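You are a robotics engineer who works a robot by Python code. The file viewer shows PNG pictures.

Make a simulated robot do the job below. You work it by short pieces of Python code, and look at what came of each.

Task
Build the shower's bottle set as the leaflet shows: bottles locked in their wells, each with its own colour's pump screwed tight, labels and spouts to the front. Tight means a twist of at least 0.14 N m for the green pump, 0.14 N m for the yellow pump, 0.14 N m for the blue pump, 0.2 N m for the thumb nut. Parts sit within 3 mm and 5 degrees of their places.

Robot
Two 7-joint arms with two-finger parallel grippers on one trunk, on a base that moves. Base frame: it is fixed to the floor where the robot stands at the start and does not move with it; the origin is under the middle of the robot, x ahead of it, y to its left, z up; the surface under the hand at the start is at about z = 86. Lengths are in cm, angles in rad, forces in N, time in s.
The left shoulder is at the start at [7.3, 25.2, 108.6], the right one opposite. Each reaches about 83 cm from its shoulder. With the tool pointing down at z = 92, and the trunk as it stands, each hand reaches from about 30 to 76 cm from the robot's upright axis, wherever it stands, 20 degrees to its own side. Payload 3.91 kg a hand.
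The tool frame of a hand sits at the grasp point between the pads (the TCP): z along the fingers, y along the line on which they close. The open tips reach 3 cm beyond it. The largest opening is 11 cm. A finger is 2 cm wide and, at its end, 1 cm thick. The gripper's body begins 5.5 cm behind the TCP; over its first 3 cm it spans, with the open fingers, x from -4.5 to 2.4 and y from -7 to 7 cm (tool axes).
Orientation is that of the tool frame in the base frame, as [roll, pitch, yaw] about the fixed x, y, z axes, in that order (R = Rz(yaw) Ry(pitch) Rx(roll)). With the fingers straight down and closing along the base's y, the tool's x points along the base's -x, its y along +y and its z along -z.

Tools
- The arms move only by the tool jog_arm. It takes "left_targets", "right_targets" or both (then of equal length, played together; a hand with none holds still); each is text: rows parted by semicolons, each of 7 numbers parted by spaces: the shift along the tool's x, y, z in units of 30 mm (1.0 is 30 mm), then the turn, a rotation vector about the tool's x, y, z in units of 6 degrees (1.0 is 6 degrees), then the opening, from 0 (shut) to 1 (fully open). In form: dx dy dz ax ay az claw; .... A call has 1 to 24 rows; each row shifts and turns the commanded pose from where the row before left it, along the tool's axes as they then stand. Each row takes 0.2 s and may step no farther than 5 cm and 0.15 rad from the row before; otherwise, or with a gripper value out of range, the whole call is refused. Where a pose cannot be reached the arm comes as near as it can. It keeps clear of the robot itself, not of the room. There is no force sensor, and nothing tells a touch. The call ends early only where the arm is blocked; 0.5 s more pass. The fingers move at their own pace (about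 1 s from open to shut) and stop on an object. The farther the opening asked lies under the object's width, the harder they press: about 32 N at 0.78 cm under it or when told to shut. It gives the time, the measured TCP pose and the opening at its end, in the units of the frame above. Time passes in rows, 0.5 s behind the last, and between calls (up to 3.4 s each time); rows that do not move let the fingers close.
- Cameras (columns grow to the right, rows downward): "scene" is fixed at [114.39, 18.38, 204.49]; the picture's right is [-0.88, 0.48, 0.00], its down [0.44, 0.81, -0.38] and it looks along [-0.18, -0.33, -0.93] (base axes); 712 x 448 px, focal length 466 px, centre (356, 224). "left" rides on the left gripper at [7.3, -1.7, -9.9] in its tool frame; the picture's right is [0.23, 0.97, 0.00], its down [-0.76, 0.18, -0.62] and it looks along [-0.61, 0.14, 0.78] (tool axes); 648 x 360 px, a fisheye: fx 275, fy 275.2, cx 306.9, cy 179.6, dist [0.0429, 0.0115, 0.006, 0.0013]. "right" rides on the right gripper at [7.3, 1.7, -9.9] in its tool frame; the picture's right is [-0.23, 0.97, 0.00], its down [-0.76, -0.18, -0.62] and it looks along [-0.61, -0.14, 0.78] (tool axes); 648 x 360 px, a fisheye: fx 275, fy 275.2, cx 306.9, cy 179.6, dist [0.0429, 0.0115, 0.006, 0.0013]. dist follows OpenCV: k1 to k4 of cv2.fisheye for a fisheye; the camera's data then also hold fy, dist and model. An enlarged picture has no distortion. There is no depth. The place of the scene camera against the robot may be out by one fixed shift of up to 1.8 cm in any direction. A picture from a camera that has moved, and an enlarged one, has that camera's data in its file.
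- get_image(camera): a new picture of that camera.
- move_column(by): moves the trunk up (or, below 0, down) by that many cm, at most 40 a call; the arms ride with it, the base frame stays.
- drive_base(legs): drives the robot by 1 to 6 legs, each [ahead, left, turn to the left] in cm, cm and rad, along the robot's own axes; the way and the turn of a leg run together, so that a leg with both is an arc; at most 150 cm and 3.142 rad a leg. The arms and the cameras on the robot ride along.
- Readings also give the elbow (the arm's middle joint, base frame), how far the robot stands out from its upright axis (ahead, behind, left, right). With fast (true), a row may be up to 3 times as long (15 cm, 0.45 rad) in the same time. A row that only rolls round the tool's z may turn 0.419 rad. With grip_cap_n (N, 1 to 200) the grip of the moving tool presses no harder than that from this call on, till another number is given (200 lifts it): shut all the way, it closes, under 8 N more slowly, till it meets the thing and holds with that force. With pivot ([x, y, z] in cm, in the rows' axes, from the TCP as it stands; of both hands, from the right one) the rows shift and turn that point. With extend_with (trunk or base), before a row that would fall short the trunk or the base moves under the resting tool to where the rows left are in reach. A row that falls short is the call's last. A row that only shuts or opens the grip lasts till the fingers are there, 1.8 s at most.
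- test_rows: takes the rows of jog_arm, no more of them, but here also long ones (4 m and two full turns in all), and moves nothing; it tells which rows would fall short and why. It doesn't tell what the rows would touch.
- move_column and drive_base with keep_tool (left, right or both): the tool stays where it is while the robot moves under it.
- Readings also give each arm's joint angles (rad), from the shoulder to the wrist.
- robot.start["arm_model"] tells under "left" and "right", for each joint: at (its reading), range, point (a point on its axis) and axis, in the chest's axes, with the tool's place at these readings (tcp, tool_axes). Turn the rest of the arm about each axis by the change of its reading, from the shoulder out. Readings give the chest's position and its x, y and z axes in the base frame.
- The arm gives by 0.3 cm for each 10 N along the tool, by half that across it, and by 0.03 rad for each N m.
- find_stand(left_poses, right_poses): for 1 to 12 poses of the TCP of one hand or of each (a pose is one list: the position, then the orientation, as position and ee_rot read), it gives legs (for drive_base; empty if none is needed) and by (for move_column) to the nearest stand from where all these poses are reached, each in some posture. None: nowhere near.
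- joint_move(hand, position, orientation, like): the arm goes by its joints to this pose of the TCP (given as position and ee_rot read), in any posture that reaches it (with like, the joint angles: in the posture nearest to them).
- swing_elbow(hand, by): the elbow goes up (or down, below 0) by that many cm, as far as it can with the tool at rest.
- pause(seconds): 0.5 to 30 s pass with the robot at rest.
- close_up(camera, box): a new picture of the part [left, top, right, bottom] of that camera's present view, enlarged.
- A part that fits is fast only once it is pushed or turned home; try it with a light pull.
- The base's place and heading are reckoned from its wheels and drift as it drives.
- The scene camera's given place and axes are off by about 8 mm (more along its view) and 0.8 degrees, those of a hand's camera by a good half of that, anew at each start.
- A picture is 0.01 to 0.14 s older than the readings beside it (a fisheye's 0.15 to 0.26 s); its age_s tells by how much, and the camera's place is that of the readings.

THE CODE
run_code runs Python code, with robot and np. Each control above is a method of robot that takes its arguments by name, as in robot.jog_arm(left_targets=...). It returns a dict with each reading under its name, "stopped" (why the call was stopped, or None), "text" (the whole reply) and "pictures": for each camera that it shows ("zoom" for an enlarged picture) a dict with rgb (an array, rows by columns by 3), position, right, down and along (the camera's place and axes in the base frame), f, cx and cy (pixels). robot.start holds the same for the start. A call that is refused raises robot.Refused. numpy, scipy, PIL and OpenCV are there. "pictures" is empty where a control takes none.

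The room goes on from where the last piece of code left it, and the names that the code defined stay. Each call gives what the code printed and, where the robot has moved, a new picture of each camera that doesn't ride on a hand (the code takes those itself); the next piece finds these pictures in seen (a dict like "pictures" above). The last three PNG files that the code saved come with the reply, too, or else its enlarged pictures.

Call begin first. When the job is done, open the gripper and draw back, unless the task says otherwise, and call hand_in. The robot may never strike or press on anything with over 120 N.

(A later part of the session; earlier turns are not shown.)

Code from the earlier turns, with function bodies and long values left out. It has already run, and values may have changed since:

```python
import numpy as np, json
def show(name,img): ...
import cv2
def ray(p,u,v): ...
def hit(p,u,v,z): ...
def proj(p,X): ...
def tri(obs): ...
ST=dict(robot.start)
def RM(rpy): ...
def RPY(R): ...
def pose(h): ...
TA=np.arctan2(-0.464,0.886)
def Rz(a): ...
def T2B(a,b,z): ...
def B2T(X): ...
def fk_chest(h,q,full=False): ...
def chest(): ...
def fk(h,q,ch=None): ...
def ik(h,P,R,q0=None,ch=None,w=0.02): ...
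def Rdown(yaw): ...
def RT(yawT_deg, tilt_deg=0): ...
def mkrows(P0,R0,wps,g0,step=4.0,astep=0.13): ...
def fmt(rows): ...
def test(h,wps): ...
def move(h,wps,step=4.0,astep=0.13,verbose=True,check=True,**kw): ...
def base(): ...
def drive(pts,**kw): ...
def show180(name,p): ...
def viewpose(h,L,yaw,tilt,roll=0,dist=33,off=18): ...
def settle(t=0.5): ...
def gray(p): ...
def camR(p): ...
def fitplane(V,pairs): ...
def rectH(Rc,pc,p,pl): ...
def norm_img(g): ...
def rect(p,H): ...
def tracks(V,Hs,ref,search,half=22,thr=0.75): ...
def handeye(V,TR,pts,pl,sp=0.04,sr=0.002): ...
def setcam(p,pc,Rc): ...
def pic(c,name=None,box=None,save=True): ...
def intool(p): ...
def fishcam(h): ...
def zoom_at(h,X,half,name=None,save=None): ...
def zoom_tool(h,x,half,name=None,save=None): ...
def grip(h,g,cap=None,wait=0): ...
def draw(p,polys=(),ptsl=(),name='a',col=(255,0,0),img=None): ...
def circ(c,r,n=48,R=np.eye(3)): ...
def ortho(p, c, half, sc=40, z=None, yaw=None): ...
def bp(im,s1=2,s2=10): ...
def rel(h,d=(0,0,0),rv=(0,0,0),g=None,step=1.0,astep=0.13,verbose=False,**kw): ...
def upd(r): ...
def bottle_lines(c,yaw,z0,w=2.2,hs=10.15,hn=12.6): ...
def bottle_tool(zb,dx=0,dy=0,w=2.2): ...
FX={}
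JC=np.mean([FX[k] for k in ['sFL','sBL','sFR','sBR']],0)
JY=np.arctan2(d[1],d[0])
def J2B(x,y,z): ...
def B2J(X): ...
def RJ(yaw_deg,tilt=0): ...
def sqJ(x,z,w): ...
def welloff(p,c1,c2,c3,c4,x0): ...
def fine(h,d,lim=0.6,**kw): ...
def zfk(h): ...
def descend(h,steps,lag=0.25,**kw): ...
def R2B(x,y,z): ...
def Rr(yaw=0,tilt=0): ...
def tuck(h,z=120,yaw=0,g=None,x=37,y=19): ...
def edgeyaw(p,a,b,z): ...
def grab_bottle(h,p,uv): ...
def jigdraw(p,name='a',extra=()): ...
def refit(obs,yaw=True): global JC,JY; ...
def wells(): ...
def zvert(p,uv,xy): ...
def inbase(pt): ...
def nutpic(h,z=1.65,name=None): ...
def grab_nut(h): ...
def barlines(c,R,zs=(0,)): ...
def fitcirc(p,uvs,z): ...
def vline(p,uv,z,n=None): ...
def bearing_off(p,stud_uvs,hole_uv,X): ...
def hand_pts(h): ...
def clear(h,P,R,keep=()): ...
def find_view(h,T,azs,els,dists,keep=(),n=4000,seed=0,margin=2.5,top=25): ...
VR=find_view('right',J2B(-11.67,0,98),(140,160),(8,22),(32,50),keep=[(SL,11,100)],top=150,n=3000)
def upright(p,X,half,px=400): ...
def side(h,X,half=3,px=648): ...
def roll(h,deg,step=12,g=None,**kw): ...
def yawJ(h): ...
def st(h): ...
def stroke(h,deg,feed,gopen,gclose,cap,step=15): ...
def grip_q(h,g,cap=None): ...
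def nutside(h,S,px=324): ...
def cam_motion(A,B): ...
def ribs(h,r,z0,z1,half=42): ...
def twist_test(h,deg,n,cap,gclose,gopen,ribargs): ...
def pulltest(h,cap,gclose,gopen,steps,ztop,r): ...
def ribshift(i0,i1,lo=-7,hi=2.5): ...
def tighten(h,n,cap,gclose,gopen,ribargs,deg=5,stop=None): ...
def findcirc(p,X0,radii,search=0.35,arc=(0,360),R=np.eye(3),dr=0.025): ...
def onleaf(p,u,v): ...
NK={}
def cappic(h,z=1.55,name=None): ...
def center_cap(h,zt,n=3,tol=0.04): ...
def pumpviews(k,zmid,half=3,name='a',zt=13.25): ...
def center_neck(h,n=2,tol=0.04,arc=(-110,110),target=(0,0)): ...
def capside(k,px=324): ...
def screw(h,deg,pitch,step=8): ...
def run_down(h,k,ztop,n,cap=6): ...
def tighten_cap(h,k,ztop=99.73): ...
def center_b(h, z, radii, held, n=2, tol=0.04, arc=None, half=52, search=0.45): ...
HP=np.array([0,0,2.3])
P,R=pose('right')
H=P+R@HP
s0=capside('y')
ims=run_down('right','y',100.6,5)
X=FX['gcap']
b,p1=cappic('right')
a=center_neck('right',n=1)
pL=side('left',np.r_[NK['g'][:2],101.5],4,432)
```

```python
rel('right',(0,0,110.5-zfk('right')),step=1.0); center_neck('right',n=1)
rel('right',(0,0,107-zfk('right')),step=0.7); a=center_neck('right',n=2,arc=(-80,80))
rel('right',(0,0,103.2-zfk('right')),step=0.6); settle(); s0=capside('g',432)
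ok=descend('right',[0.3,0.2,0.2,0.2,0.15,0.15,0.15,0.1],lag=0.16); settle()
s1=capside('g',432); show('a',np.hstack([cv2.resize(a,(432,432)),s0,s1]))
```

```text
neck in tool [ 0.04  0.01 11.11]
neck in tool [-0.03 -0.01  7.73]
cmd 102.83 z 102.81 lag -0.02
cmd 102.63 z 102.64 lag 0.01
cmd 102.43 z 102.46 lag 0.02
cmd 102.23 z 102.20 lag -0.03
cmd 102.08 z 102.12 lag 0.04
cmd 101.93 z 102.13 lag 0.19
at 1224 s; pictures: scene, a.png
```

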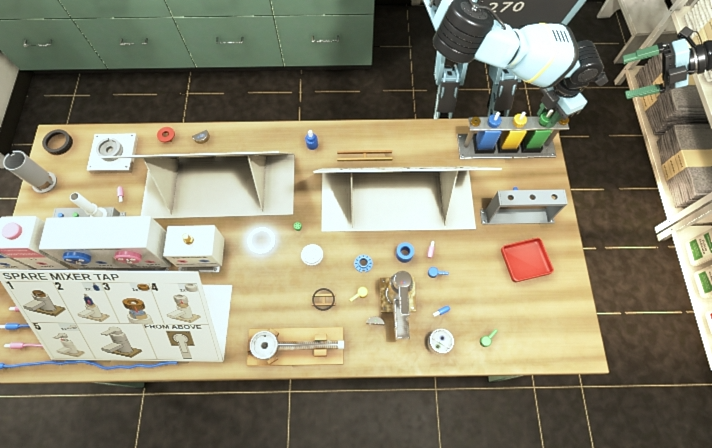

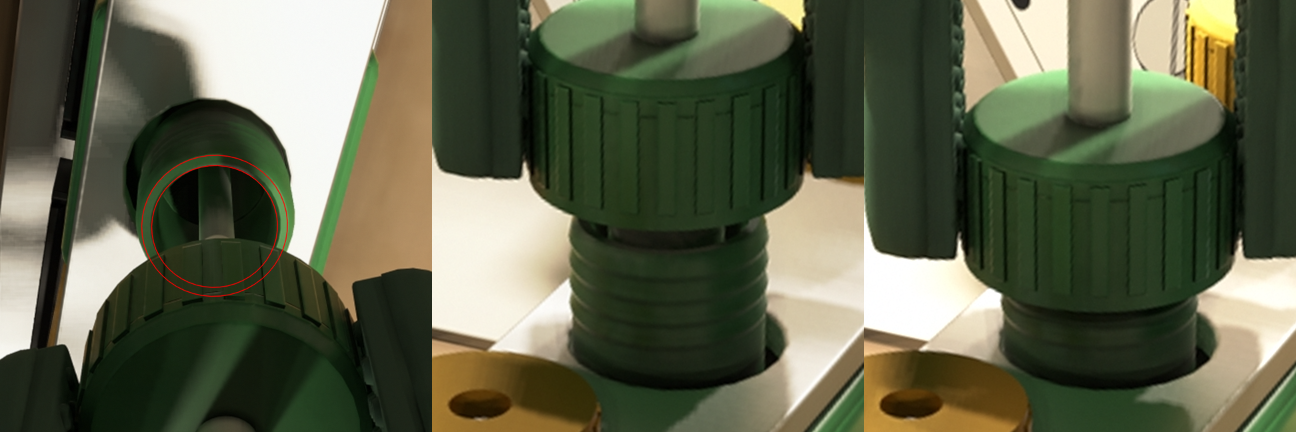

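```python
def center_cap(h,zt,n=3,tol=0.04,search=0.14):
    for i in range(n):
        settle(); zz=zfk(h)-zt; p1=intool(zoom_tool(h,[0,0,zz],52)); x=findcirc(p1,[0,0,zz],[1.52],search=search); print('cap in tool',x)
        if np.linalg.norm(x[:2])<tol or i==n-1: break
        fine(h,pose(h)[1]@np.r_[x[:2],0]*0.8,lim=0.6)
    return x
screw('right',172,0.15); settle(); st('right')
ims=run_down('right','g',100.48,4); show('a',np.hstack(ims))
```

```text
right J [ -6.69   0.09 101.88] z 101.97 yaw -147.06 q7 2.532 w 3.24
cap in tool [-0.05  0.13  1.73]
cap in tool [0.01 0.   1.7 ]
right J [ -6.86   0.04 101.86] z 101.82 yaw -155.48 q7 2.679 w 3.27
slip in last 10 deg 0.0
cap in tool [-0.06  0.03  1.58]
cap in tool [-0.06  0.03  1.59]
right J [ -6.93   0.12 101.43] z 101.49 yaw -155.37 q7 2.693 w 3.26
slip in last 10 deg 0.0
cap in tool [-0.01  0.02  1.63]
right J [ -6.83   0.09 101.19] z 101.19 yaw -154.62 q7 2.705 w 3.24
slip in last 10 deg -9.25
at 1284 s; pictures: scene, a.png
```

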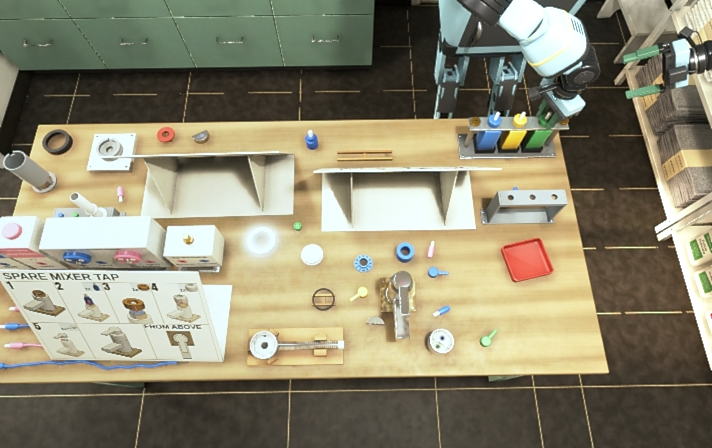

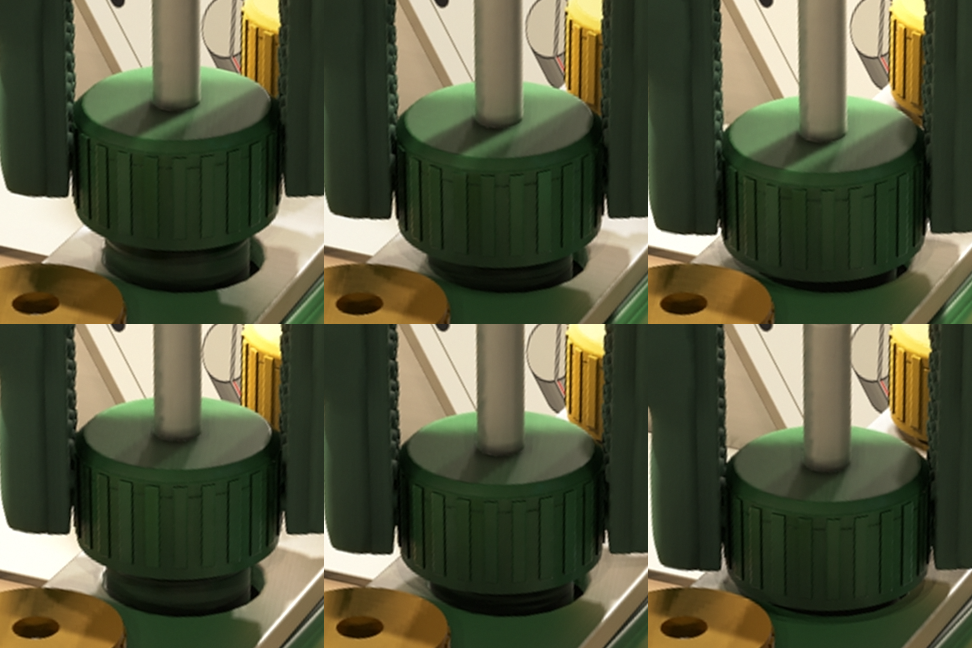

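```python
tighten_cap('right','g')
rel('right',(0,0,10),step=2)
move('right',[(J2B(0,-3,113),RJ(90,10),1.0)],step=3); settle()
pR=zoom_at('right',J2B(0,0,99),135); show180('b',pR)
```

```text
cap in tool [0.01 0.06 1.59]
cap in tool [0.01 0.05 1.59]
cap 12 part turned [3.75, 2.75, -0.25, 0.25, -0.5, 0.5, -1.0] sum 5.5 
 lag mrad [8, 9, 6, 10, 8, 9, 5] 
 w [3.18, 3.22, 3.24, 3.27, 3.19, 3.21, 3.24]
cap 19 part turned [0.0, 0.0, 0.0, -0.75, 0.5, -0.75, 0.0, 1.0] sum 0.0 
 lag mrad [7, 6, 10, 11, 9, 9, 1, 11] 
 w [3.22, 3.19, 3.2, 3.18, 3.21, 3.21, 3.18, 3.17]
cap 11 part turned [0.5, 0.25, 0.25, 0.25, -1.0, 1.25, 0.5, -1.0, 1.25, 0.25, 0.5, 0.5] sum 3.5 
 lag mrad [6, 3, 7, 3, 8, 8, 5, 4, 4, 4, 8, 8] 
 w [3.23, 3.23, 3.24, 3.2, 3.24, 3.21, 3.24, 3.2, 3.19, 3.24, 3.2, 3.22]
right J [ -6.97  -0.05 101.14] z 101.17 yaw 15.77 q7 -0.155 w 4.20
right T [ 15.03   6.81 112.94] err [ 0.01  0.12 -0.06] rot [ 0.18 -0.33  0.18] w 11.03 q [2.208, 0.267, -1.672, 2.119, -1.401, 1.431, -1.293]
at 1336 s; pictures: scene, a.png, b.png
```

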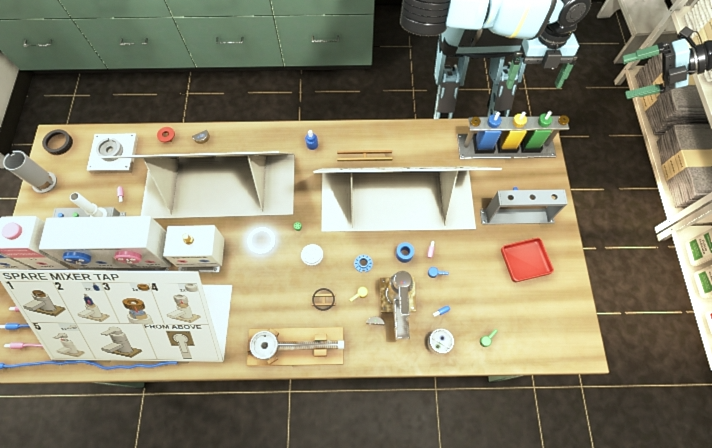

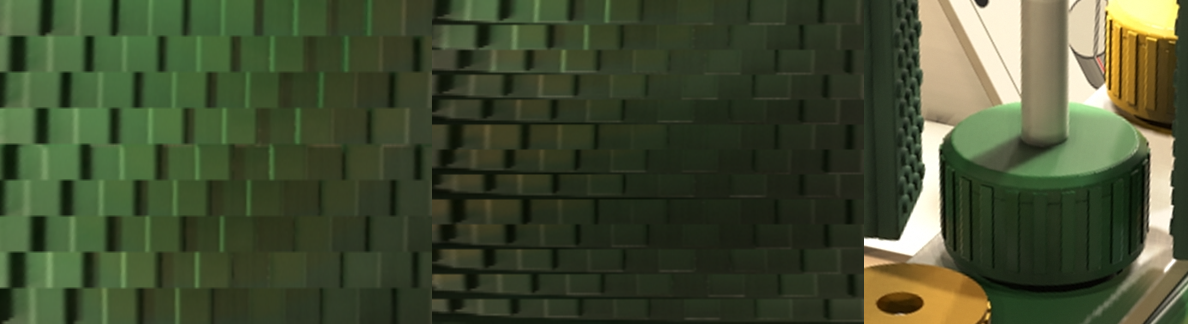

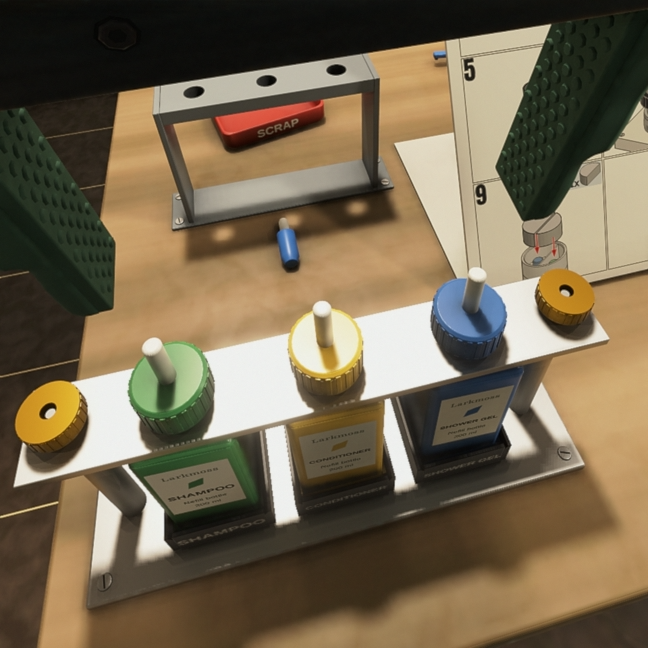

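```python
move('left',[(J2B(-24,-3,116),RJ(80),0.5)],step=3); tuck('left',g=0.5); tuck('right',g=0.5)
r=drive([(10,-42),(0,)]); r=drive([(0,),(-31,-42),(-31,35)]); r=drive([(0,),(-31,109),(-2,109),(-90,)])
r=drive([(-90,),(30,104)])
move('left',[(T2B(42,58,117),RT(-90,0),1.0)]); settle()
OB=[zoom_at('left',T2B(48,52,90),125,'a')]
```

```text
left T [ -8.91   7.18 116.07] err [-0.06 -0.14  0.07] rot [ 0.36 -0.1   0.3 ] w 5.45 q [2.178, 0.998, -1.569, 2.285, 1.922, -1.674, 1.11]
left T [ -4.66  11.86 120.01] err [ 0.23 -0.07  0.01] rot [-0.26  0.24 -0.37] w 5.46 q [2.215, 0.798, -1.555, 2.046, 1.974, -1.714, 1.271]
right T [ 33.14  11.76 119.85] err [ 0.09  0.08 -0.15] rot [0.08 0.39 0.09] w 8.88 q [2.239, 0.813, -1.599, 2.053, -1.166, 1.682, -1.883]
base [ 10.3 -42.2  -0.8] stopped None stands out [41.8, 28.0, 53.3, 53.7]
base [-30.3  36.   -1.2] stopped None stands out [41.8, 28.0, 53.5, 53.6]
base [ -2.1 110.  -92. ] stopped None stands out [41.8, 28.0, 53.3, 53.7]
base [ 30.2 104.3 -89.9] stopped None stands out [41.8, 28.0, 53.3, 53.8]
left T [ 41.85  57.91 117.  ] err [-0.17 -0.02  0.  ] rot [ 0.16 -0.19  0.09] w 11.03 q [2.114, 0.506, -1.62, 1.669, 1.854, -1.648, 1.164]
at 1375 s; pictures: scene, a.png
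```

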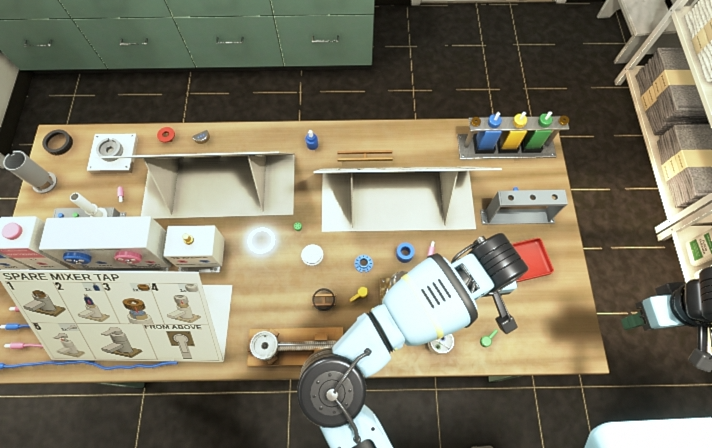

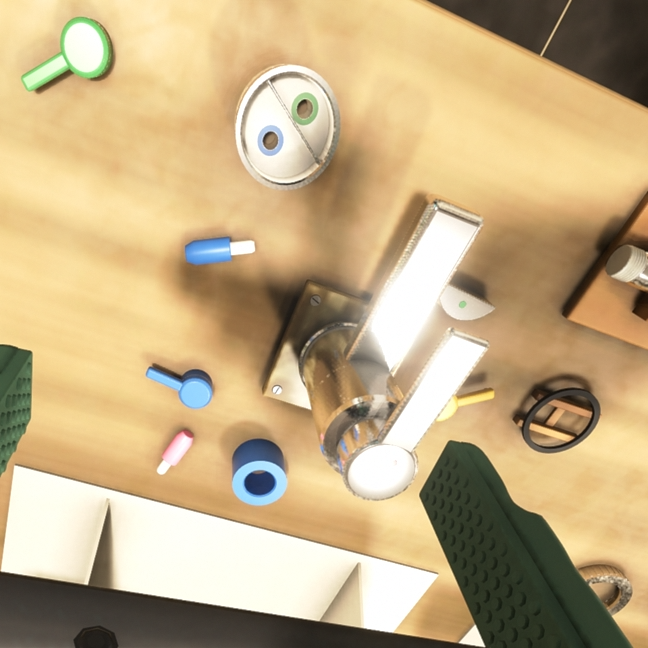

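```python
move('left',[(T2B(37,51,113),RT(-10,0),1.0)]); settle()
OB.append(zoom_at('left',T2B(46,51,92),110,'a'))
```

```text
left T [ 37.12  50.98 113.19] err [ 0.1  -0.07  0.19] rot [ 0.13 -0.17 -0.27] w 11.03 q [2.082, 0.267, -1.758, 1.297, 1.862, -1.543, 2.388]
at 1378 s; pictures: scene, a.png
```

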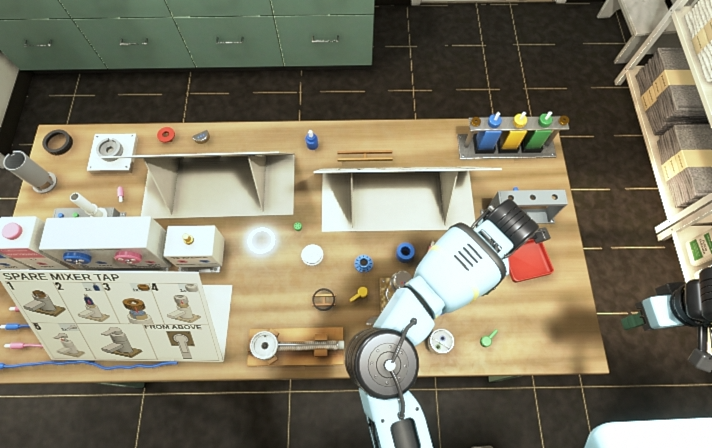

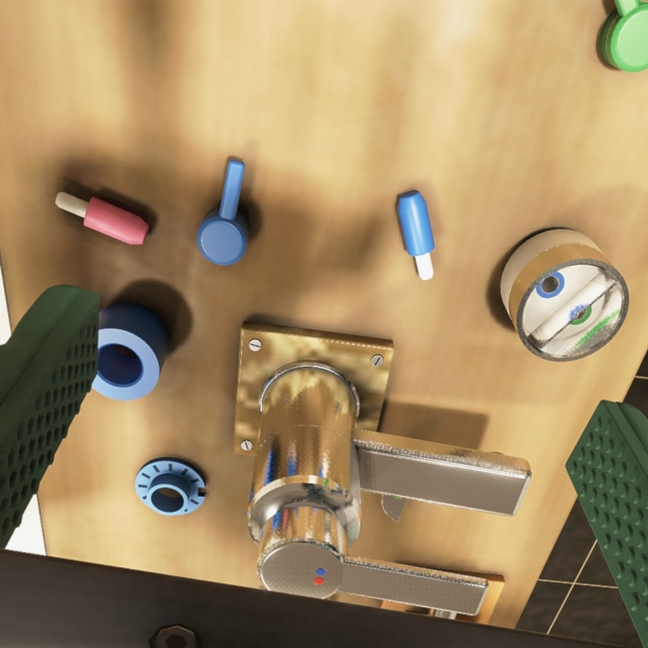

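```python
F={'bh':[(0,196,392),(1,223,242)],'bspout':[(0,148,372),(1,236,161)],'taptop':[(0,380,472),(1,300,571)],'lever1':[(0,451,329),(1,487,583)],'lever2':[(0,489,344),(1,484,613)],
 'spout1':[(0,437,201),(1,530,472)],'spout2':[(0,483,218),(1,514,516)],'ring':[(0,259,481),(1,122,365)],'cup':[(0,287,124),(1,572,310)],'pinkend':[(0,188,434),(1,146,235)],'scr':[(0,315,300),(1,377,360)]}
for k,v in F.items():
    X,e=tri([(OB[i],u,w) for i,u,w in v]); FX[k]=X; print(k,B2T(X),e)
print('yellow spout tip',B2T(hit(OB[0],494,394,87.8)),'green',B2T(hit(OB[0],86,47,88)),B2T(hit(OB[0],26,83,87.8)))
p=OB[1]; print('head dia',np.linalg.norm(hit(p,198,238,FX['bh'][2])-hit(p,248,246,FX['bh'][2])))
```

```text
bh [42.34 45.24 87.53] [0.0, 0.0]
bspout [38.46 46.   87.35] [0.08, 0.08]
taptop [ 52.29  49.92 101.49] [0.02, 0.02]
lever1 [ 52.02  58.39 102.11] [0.02, 0.02]
lever2 [ 53.64  58.39 102.63] [0.16, 0.16]
spout1 [52.03 62.24 93.75] [0.1, 0.1]
spout2 [54.8  61.99 94.08] [0.06, 0.06]
ring [48.82 39.57 89.44] [0.0, 0.0]
cup [43.81 63.36 90.53] [0.06, 0.06]
pinkend [42.47 41.07 86.84] [0.05, 0.05]
scr [48.98 53.93 87.3 ] [0.03, 0.03]
yellow spout tip [64.52 50.45 87.8 ] green [32.53 64.05 88.  ] [29.39 61.7  87.8 ]
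head dia 2.60443545171537
at 1378 s; pictures: none, as the robot has not moved
```

```python
X=FX['bh']; d=FX['bspout']-X; ya=np.degrees(np.arctan2(d[1],d[0])-TA)-180; print(ya)
move('left',[(np.r_[X[:2],108],RT(ya),0.36),(np.r_[X[:2],93],RT(ya),0.36)],step=2.5); settle()
print(B2T(np.array(ST['left_elbow'])))
def headlines(z,dx=0,dy=0,ang=0):
    R=Rz(np.radians(ang)); c=np.array([dx,dy,z])
    return [circ(c,1.1),circ(c+[0,0,0.15],1.25),c+np.array([[1.2,0.4,0.15],[4,0.4,0.15],[4,-0.4,0.15],[1.2,-0.4,0.15]])@R.T]
zz=zfk('left')-87.55; t=intool(zoom_tool('left',[1.3,0,zz],60)); draw(t,headlines(zz),name='a');
```

```text
-10.93646462445264
left T [42.34 44.97 93.09] err [-0.13 -0.25  0.09] rot [-0.16  0.13  0.04] w 5.48 q [1.728, 0.223, -1.868, 0.972, 1.695, -1.274, 2.119]
[ 60.08  68.67 120.75]
at 1381 s; pictures: scene, a.png
```

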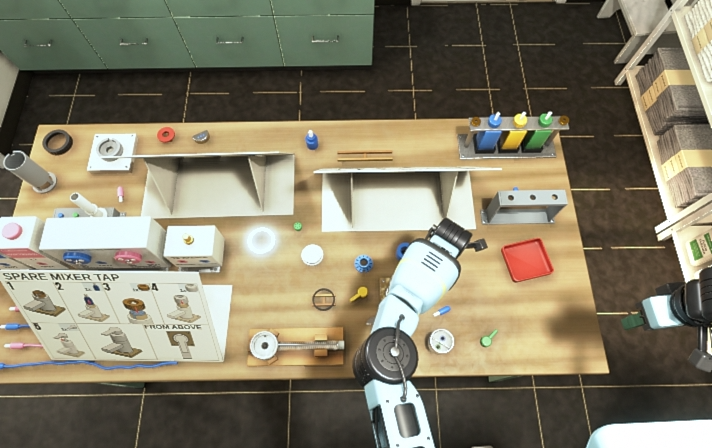

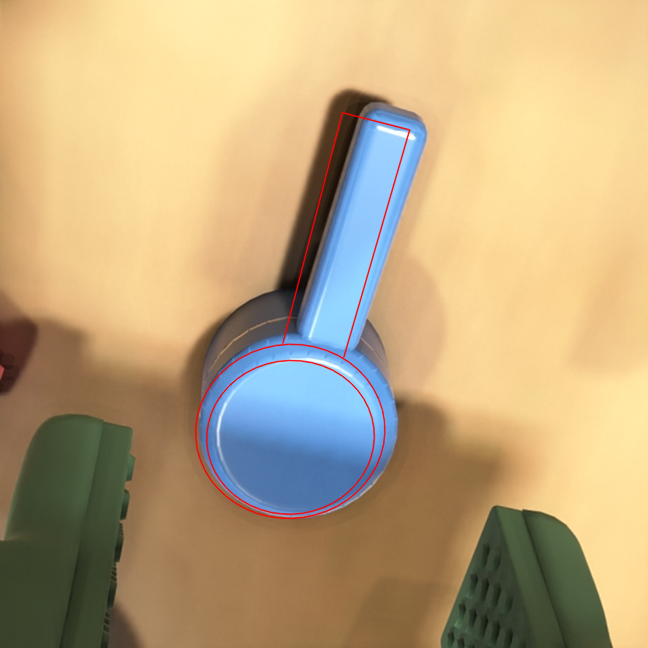

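```python
def fixhead(h,t,zz,cen,s0,s1):
    x=hit(t,*cen,zz); a,b=hit(t,*s0,zz+0.1),hit(t,*s1,zz+0.1); ang=np.arctan2(b[1]-a[1],b[0]-a[0]); ang2=np.arctan2(b[1]-x[1],b[0]-x[0])
    print(x,np.degrees([ang,ang2])); R=pose(h)[1]; assert abs(ang)<0.2
    fine(h,np.r_[(R@np.r_[x[:2],0])[:2],0],rv=(0,0,-(ang+ang2)/2))
def grab_head(h):
    grip(h,2.95/11); grip(h,2.4/11,cap=5); grip(h,2.0/11,cap=10); settle(); assert ST[h+'_grip_width']>2.3
    zz=zfk(h)-87.55; t=intool(zoom_tool(h,[1.3,0,zz],66)); a=draw(t,headlines(zz),name=None)
    rel(h,(0,0,3),verbose=True); settle(); t=intool(zoom_tool(h,[1.3,0,zz],66)); b=draw(t,headlines(zz),name=None); show('a',np.hstack([a,b])); return t,zz
fixhead('left',t,zz,(297,436),(332,338),(396,128))
rel('left',(0,0,89.13-zfk('left')),g=3.6/11,verbose=True); settle()
zz=zfk('left')-87.55; t=intool(zoom_tool('left',[1.3,0,zz],66)); draw(t,headlines(zz),name='a');
```

```text
[0.07 0.08 5.55] [1.22 2.41]
left T [42.46 45.15 89.05] w 3.6
at 1383 s; pictures: scene, a.png
```

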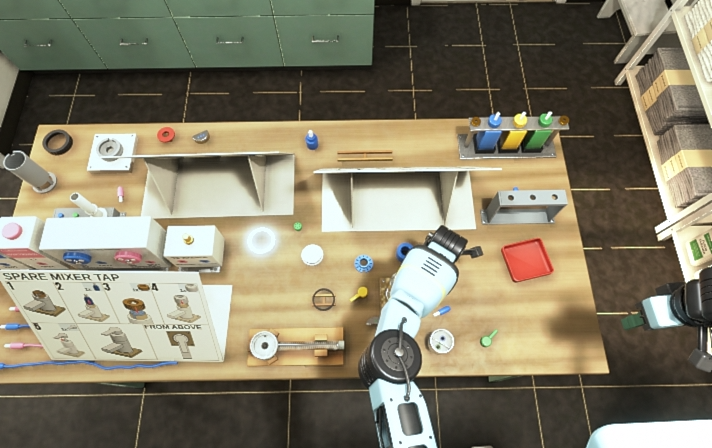

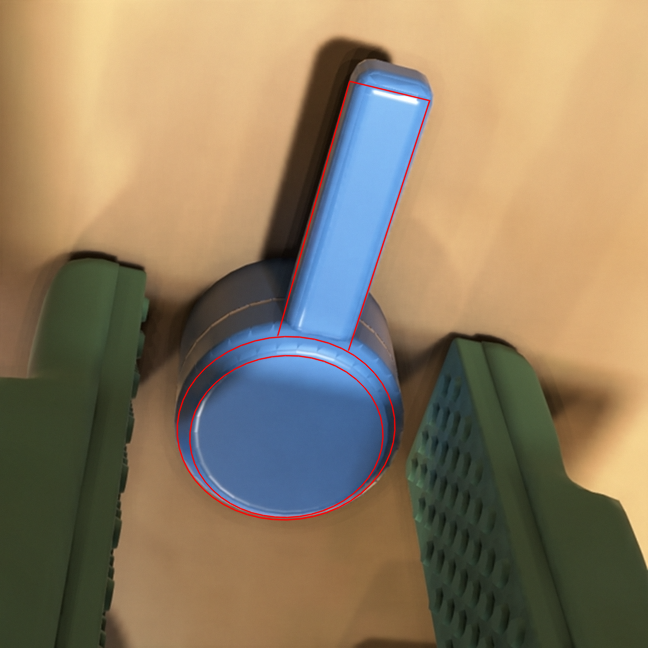

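```python
tHb,zHb=grab_head('left')
rel('left',(0,0,108-zfk('left')),step=3)
move('left',[(T2B(42,56,117),RT(-60)),(R2B(35,20,120),Rr(0))],step=3)
r=drive([(78,103)])
YH=T2B(61.3,50,87.55)
move('right',[(T2B(62,56,114),RT(-120,0),0.8)]); settle()
OB=[zoom_at('right',T2B(58,52,90),100,'b')]
```

```text
left width 2.98
left width 2.55
left width 2.54
left T [42.14 45.11 92.07] w 2.54
left T [ 50.49  69.21 120.02] err [ 0.1  -0.2   0.02] rot [-0.02 -0.03 -0.15] w 2.54 q [2.199, 0.867, -1.534, 2.129, 1.979, -1.717, 1.295]
base [ 77.8 102.8 -90.3] stopped None stands out [41.7, 28.0, 55.1, 53.6]
right T [ 62.06  55.82 113.96] err [-0.02 -0.18 -0.04] rot [ 0.12 -0.26 -0.33] w 8.85 q [2.11, 0.6, -1.728, 1.707, -1.306, 1.56, -1.532]
at 1399 s; pictures: scene, a.png, b.png
```

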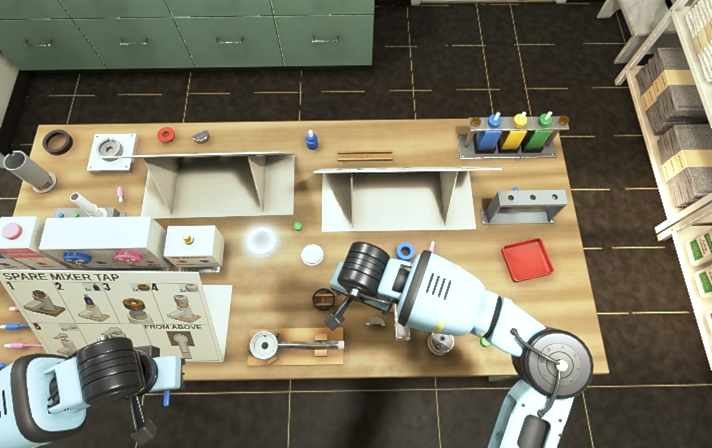

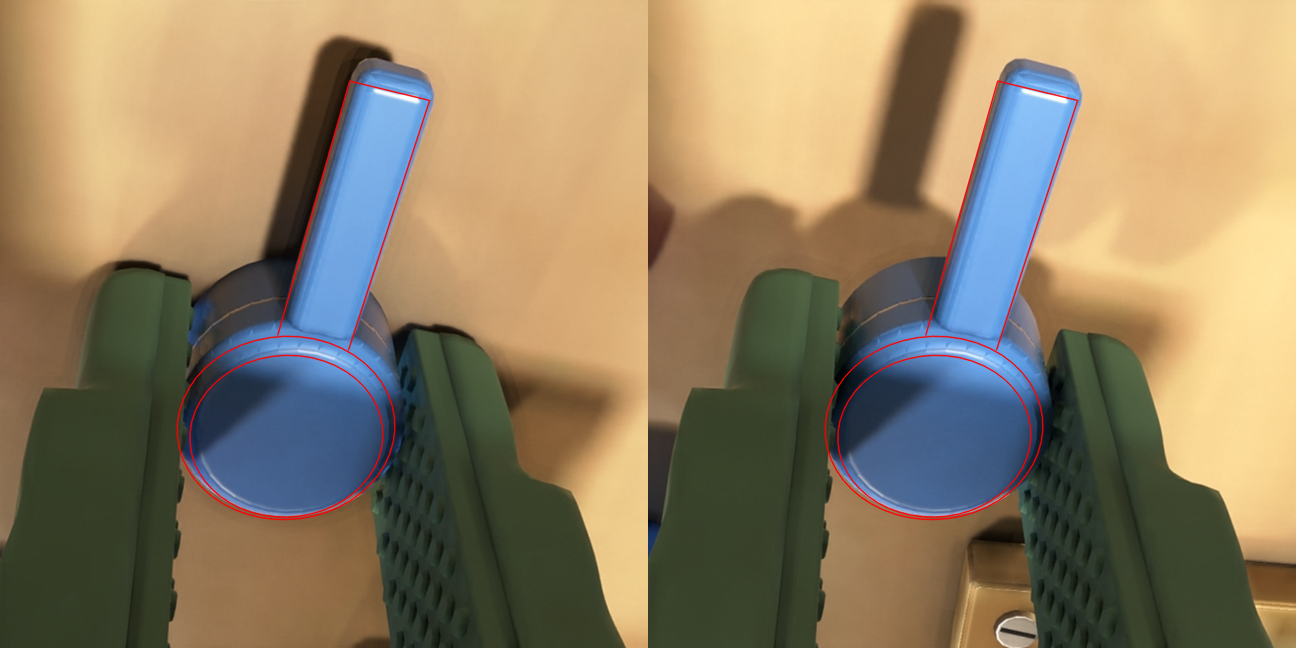

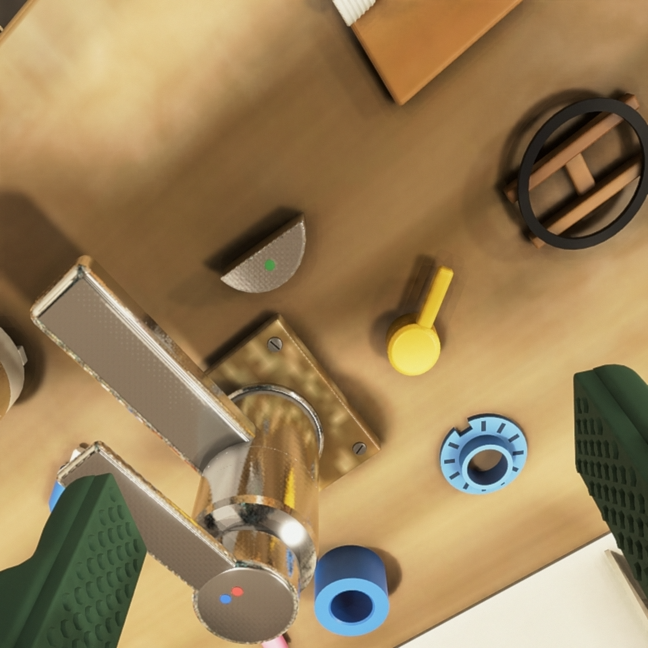

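```python
p=OB[0]; YH=hit(p,414,350,87.55); tip=hit(p,446,269,87.4); d=tip-YH; sa=np.degrees(np.arctan2(d[1],d[0])-TA); print(B2T(YH),sa)
tap=hit(p,247,604,101.5); lev=hit(p,97,444,102.3); sp=hit(p,86,260,94); print(B2T(tap),B2T(lev),B2T(sp),B2T(hit(p,270,262,87.5)),B2T(hit(p,484,460,87)))
def tapclear(P,R):
    g=lambda xs,ys,zs:[(x,y,z) for x in xs for y in ys for z in zs]
    pts=g((-2.5,0,2.5),np.arange(-7.3,7.4,1.2),(-5.5,-8,-10,-12))+g((-5.4,),(-2.2,0,2.2),(-6,-8,-10))+g((5,10.5),(-1,4.4),(-7.5,-13))
    pts+=[(4.8*np.cos(t),4.8*np.sin(t),z) for t in np.arange(0,6.28,0.4) for z in(-12,-14,-16)]
    X=P+np.array(pts)@R.T
    d1=np.hypot(np.maximum(0,np.linalg.norm(X[:,:2]-tap[:2],axis=1)-2.7),np.maximum(0,X[:,2]-102))
    def seg(a,b,r):
        t=np.clip((X-a)@(b-a)/((b-a)@(b-a)),0,1); return np.linalg.norm(X-a-np.outer(t,b-a),axis=1)-r
    return np.round([d1.min(),seg(np.r_[tap[:2]+(Rz(TA)@[0.9,0,0])[:2],101.5],lev,0.3).min(),seg(np.r_[tap[:2]+(Rz(TA)@[1.4,0,0])[:2],93.5],sp,0.5).min()],1)
for off in (0,-15):
    for tilt in (0,10,15):
        R=RT(sa-180+off,tilt); P=np.r_[YH[:2],86.9]-R@[0,0,2.25]; q,e=ik('right',P,R); print(off,tilt,tapclear(P,R),q,round(e,2))
```

```text
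[60.68 48.43 87.55] 28.914939970719896
[ 51.9   50.06 101.5 ] [ 53.77  58.32 102.3 ] [54.86 61.97 94.  ] [58.42 56.19 87.5 ] [59.53 40.75 87.  ]
0 0 [1.1 1.6 1. ] [ 1.69  0.43 -1.9   1.28 -1.55  1.19 -1.22] 0.0
0 10 [1.9 3.5 2.1] [ 1.72  0.39 -1.95  1.34 -1.71  1.24 -1.06] 0.0
0 15 [2.5 4.6 2.7] [ 1.72  0.36 -1.98  1.36 -1.79  1.27 -0.98] 0.0
-15 0 [0.4 2.9 1.9] [ 1.69  0.43 -1.9   1.28 -1.55  1.19 -0.96] 0.0
-15 10 [1.8 4.2 3.5] [ 1.71  0.36 -1.95  1.29 -1.67  1.27 -0.84] 0.0
-15 15 [2.6 5.2 4.2] [ 1.72  0.32 -1.98  1.28 -1.72  1.32 -0.79] 0.0
at 1399 s; pictures: none, as the robot has not moved
```

```python
HH=np.array([0,0,2.25]); Ry15=RT(sa-180,15); P=np.r_[YH[:2],87.08]-Ry15@HH
move('right',[(P+[0,0,19],Ry15,0.36),(P+[0,0,3.8],Ry15,0.36)],step=2.5); settle(); print(B2T(np.array(ST['right_elbow'])))
def headB(p,X,ang): # outline of a level head with top centre X, spout direction ang (base frame)
    R=Rz(ang); return [circ(X,1.1),circ(X-[0,0,0.15],1.28),X+np.array([[1.2,0.42,-0.15],[4.2,0.42,-0.15],[4.2,-0.42,-0.15],[1.2,-0.42,-0.15]])@R.T]
def heldview(h,ztop,name='a',held=HH):
    P,R=pose(h); H=P+R@held; ang=np.arctan2(R[1,0],R[0,0]); p=zoom_at(h,np.r_[H[:2],ztop]+Rz(ang)@[1.3,0,0],62)
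    P,R=p['tcp']; H=P+R@held; ang=np.arctan2(R[1,0],R[0,0]); return draw(p,headB(p,np.r_[H[:2],ztop],ang),name=name),p
a,pR=heldview('right',87.55)
```

```text
right T [61.07 48.84 93.12] err [-0.04  0.16  0.07] rot [0.14 0.01 0.18] w 4.65 q [1.819, 0.377, -1.993, 1.421, -1.721, 1.306, -0.986]
[ 43.05  68.38 123.07]
at 1402 s; pictures: scene, a.png
```

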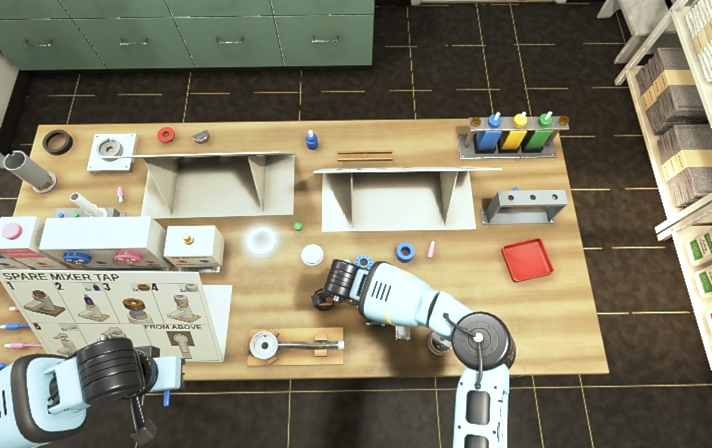

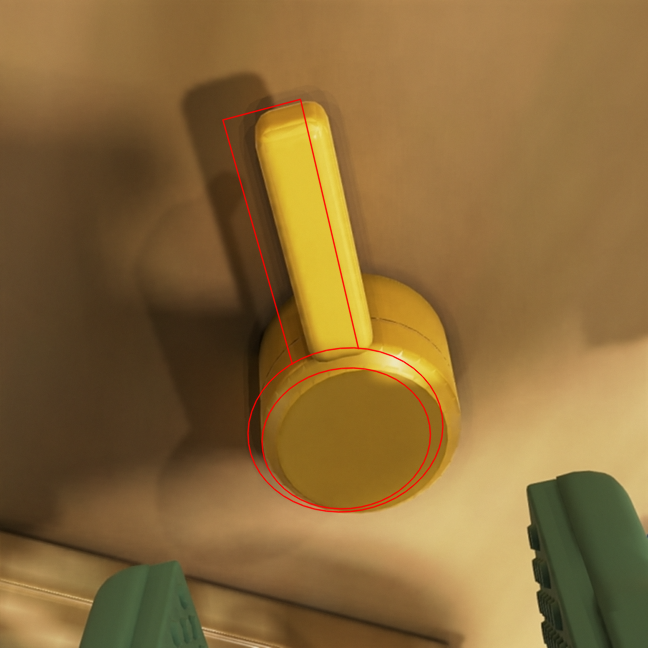

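```python
def fixheadB(h,p,cen,s0,s1,ztop=87.55,held=HH):
    X=hit(p,*cen,ztop); a,b=hit(p,*s0,ztop-0.05),hit(p,*s1,ztop-0.05); P,R=p['tcp']; a0=np.arctan2(R[1,0],R[0,0])
    w=lambda x:(x+np.pi)%(2*np.pi)-np.pi
    an=[w(np.arctan2(b[1]-a[1],b[0]-a[0])-a0),w(np.arctan2(b[1]-X[1],b[0]-X[0])-a0)]; e=(X-(P+R@held))[:2]; print(e,np.degrees(an)); assert abs(np.mean(an))<0.2
    fine(h,np.r_[e,0],rv=(0,0,np.mean(an)))
fixheadB('right',pR,(360,440),(337,345),(292,132))
rel('right',(0,0,89.27-zfk('right')),g=3.6/11,verbose=True); settle()
a,pR=heldview('right',87.55)
```

```text
[-0.02 -0.18] [-1.75 -1.17]
right T [61.05 48.61 89.3 ] w 3.62
at 1405 s; pictures: scene, a.png
```

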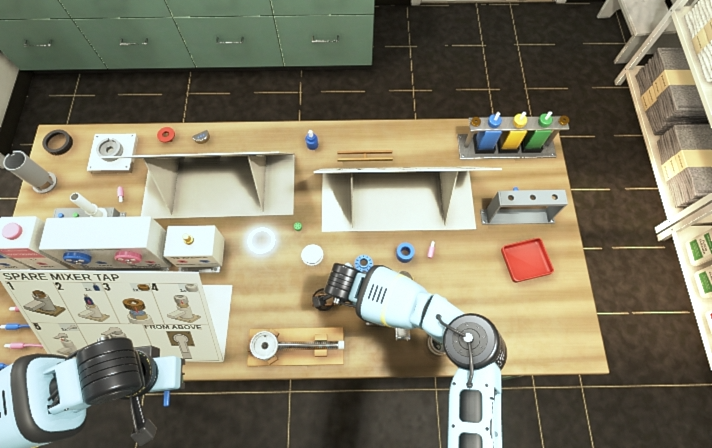

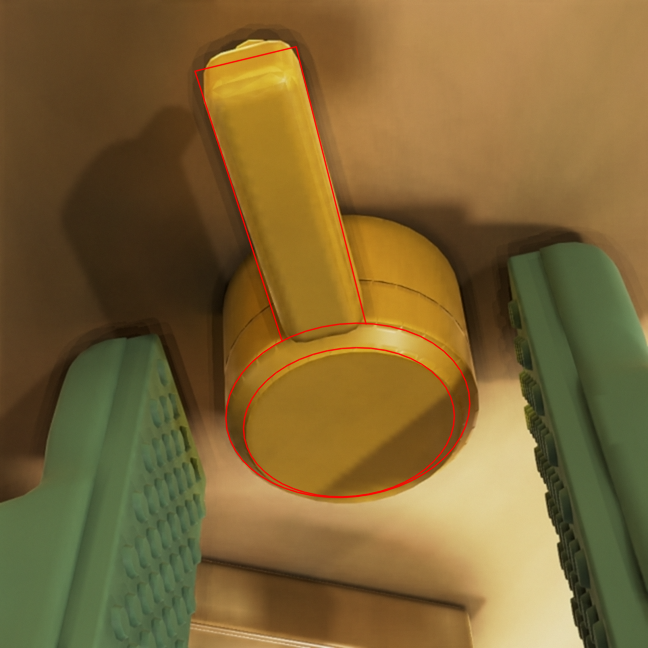

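```python
grip('right',2.95/11); grip('right',2.4/11,cap=5); grip('right',2.0/11,cap=10); settle(); assert ST['right_grip_width']>2.3
dzY=zfk('right')-87.55
rel('right',(0,0,3),verbose=True); settle(); a,pR=heldview('right',zfk('right')-dzY,name=None)
rel('right',(0,0,112-zfk('right')),step=3)
move('right',[(R2B(39,-19,120),Rr(0,15))],step=3)
r=drive([(-2,109),(0,)]); r=drive([(0,),(-31,109)]); r=drive([(0,),(-31,35)]); r=drive([(0,),(-31,-42),(8,-42),(90,)]); r=drive([(90,),(15,-29)])
settle(); b,pR=heldview('right',zfk('right')-dzY,name=None); show('a',np.hstack([a,b])); print(ST['left_grip_width'],ST['right_grip_width'])
move('right',[(J2B(12,-4,115),RJ(100,15))],step=3); settle()
pR=zoom_at('right',J2B(0,0,99),120); jigdraw(pR,'b');
```

```text
right width 2.91
right width 2.55
right width 2.53
right T [61.07 48.53 92.33] w 2.53
right T [ 58.43  63.93 119.74] err [-0.13  0.07 -0.26] rot [-0.31 -0.31  0.02] w 2.53 q [2.327, 0.857, -1.677, 2.176, -1.377, 1.545, -1.833]
base [ -2.7 109.3   1. ] stopped None stands out [41.7, 28.0, 55.1, 55.0]
base [-31.3 109.   -0.1] stopped None stands out [41.6, 28.0, 55.1, 55.0]
base [-30.7  33.8  -0.4] stopped None stands out [41.7, 28.0, 55.0, 55.1]
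base [  8.3 -43.6  91.5] stopped None stands out [41.7, 28.0, 55.1, 55.0]
base [ 15.3 -28.9  89.7] stopped None stands out [41.6, 28.0, 55.1, 55.0]
2.54 2.53
right T [ 26.98   5.35 114.93] err [-0.07  0.   -0.07] rot [ 0.13 -0.01  0.02] w 2.53 q [2.262, 0.658, -1.684, 2.314, -1.452, 1.433, -1.648]
at 1452 s; pictures: scene, a.png, b.png
```

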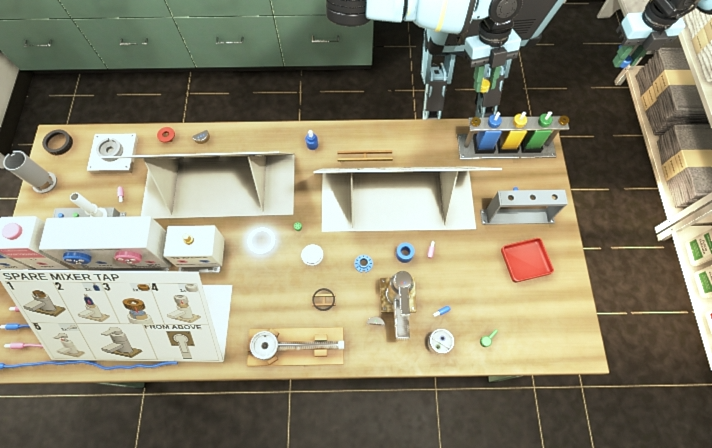

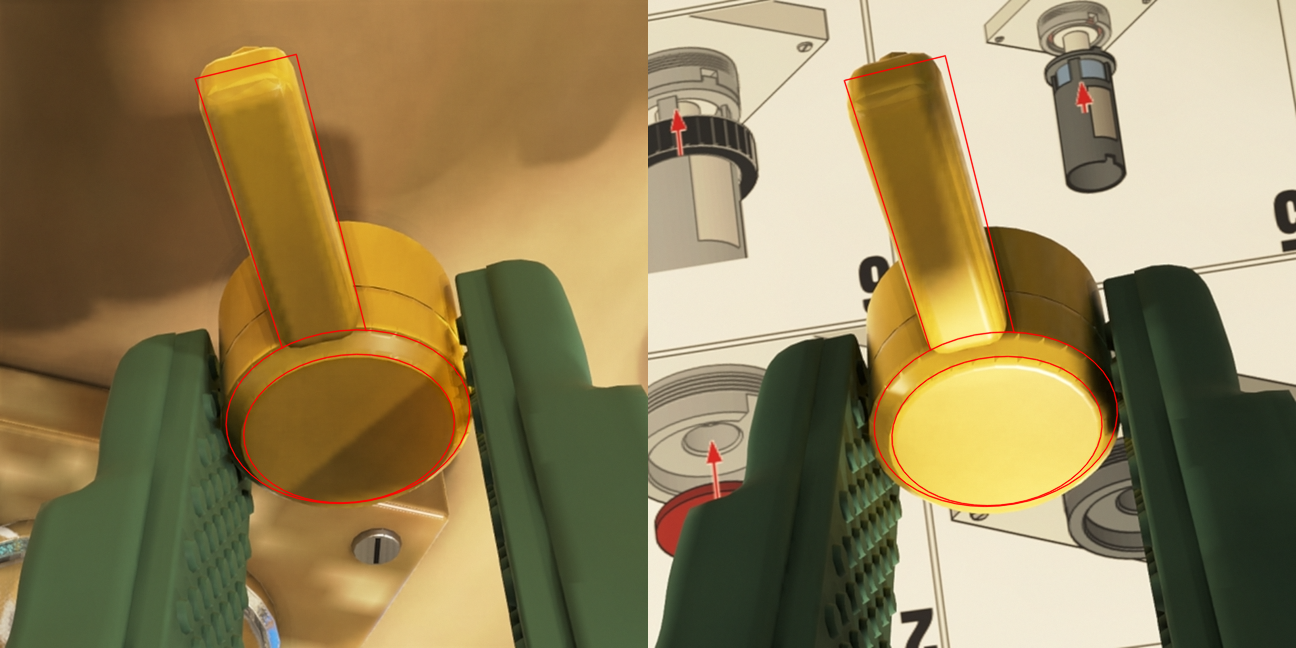

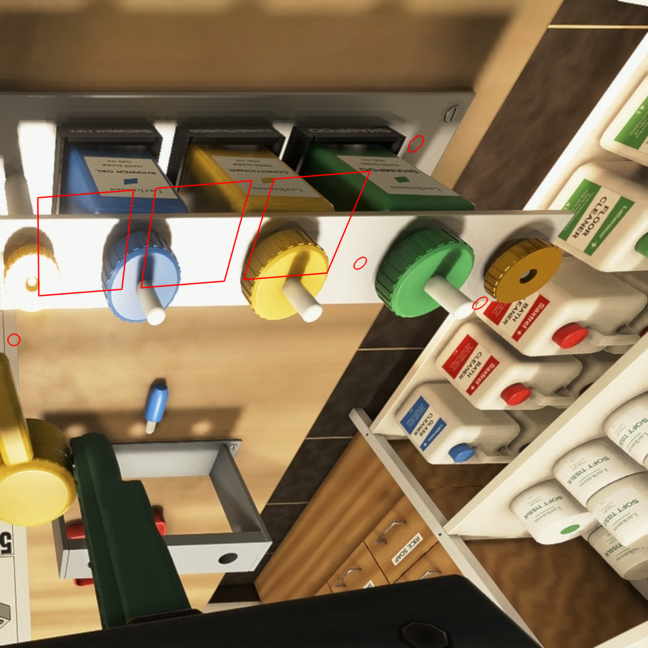

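```python
print(JC, JY)
st('left'); st('right')
```

```text
[ 39.55 -24.46  86.93] -0.5089171309376153
left J [-19.97  -3.94 120.01] z 120.01 yaw 91.13 q7 1.299 w 2.54
right J [ 12.03  -4.12 115.13] z 115.06 yaw 100.01 q7 -1.649 w 2.53
at 1452 s; pictures: none, as the robot has not moved
```

```python
refit([(pR,(-13,-3.28,86.8),(452,114)),(pR,(-11.67,0,99.2),(528,275)),(pR,(11.67,0,99.2),(32,284)),(pR,(-6.8,0,102.43),(465,309)),(pR,(0,0,102.43),(312,313)),(pR,(6.8,0,102.43),(156,317))])
st('left'); st('right')
def stems(): 
    L=[]
    for x in (-6.8,0,6.8):
        L+= [circ(J2B(x,0,102.43),0.3),circ(J2B(x,0,99.73),1.55)]
    return L
p=pic('right','rfull')
z=zoom_at('right',J2B(0,0,100),190)
jigdraw(z,'a',stems())
p2=pic('left','lfull')
```

```text
jig [14.07  7.66 86.93] -4.73 shift [-1.91 -1.3 ] res [-1.9 -1.8 -3.2 -1.5  1.9 -0.4  1.5  1.   1.2  0.6 -0.2  0.3]
left J [-18.81  -2.93 120.01] z 120.01 yaw 94.34 q7 1.299 w 2.54
right J [ 13.16  -1.32 115.13] z 115.06 yaw 103.22 q7 -1.649 w 2.53
at 1452 s; pictures: rfull.png, a.png, lfull.png
```

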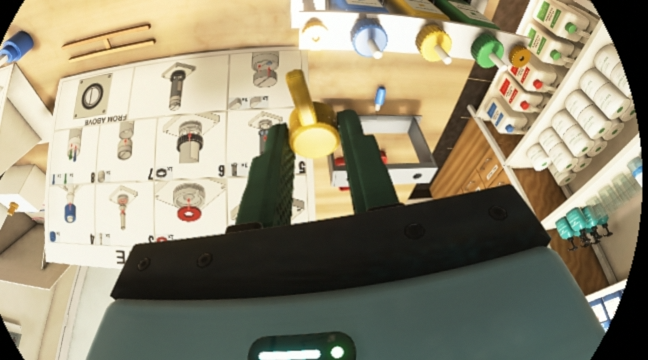

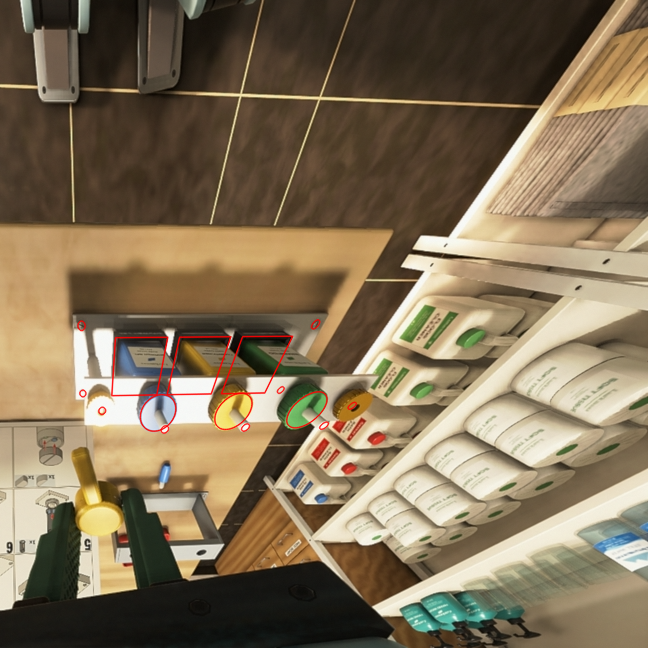

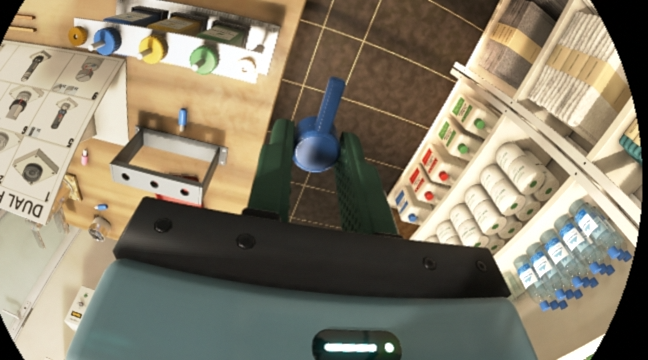

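```python
print(VR, B2T(VR[0]))
move('right',[(J2B(28,-6,120),RJ(95,15))])
print(test('left',[(J2B(6.8,0,112),RJ(90)),(J2B(6.8,0,102),RJ(90))]))
```

```text
(array([ 53.23, -42.61, 107.98]), array([[-0.23, -0.57, -0.79],
       [-0.91, -0.17,  0.38],
       [-0.35,  0.81, -0.48]])) [ 35.69  -0.03 107.98]
right T [ 41.3   -0.49 119.9 ] err [-0.09  0.21 -0.1 ] rot [-0.23 -0.35 -0.09] w 2.53 q [2.45, 1.19, -1.604, 2.51, -1.23, 1.649, -1.822]
every row is in reach
at 1454 s; pictures: scene
```

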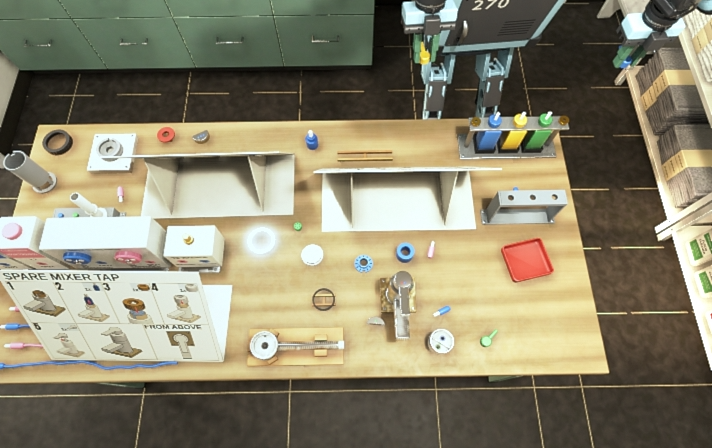

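```python
move('left',[(J2B(6.8,0,117),RJ(90)),(J2B(6.8,0,108.5),RJ(90))],step=2.5)
settle(); st('left')
p=pic('left','lfull')
z=zoom_at('left',J2B(6.8,0,102),70)
draw(z,stems()+headlines_B if False else stems(),name='a')
t=intool(zoom_tool('left',[1.3,0,1.55],62)); draw(t,headlines(1.55,0.02,0.02,1),name='b')
```

```text
left T [ 20.98   7.02 108.49] err [ 0.08 -0.13 -0.01] rot [-0.26 -0.08 -0.02] w 2.54 q [2.032, 0.087, -1.689, 1.747, 1.785, -1.433, 1.553]
left J [  6.92  -0.04 108.53] z 108.56 yaw 89.98 q7 1.553 w 2.54
at 1458 s; pictures: scene, lfull.png, a.png, b.png
```

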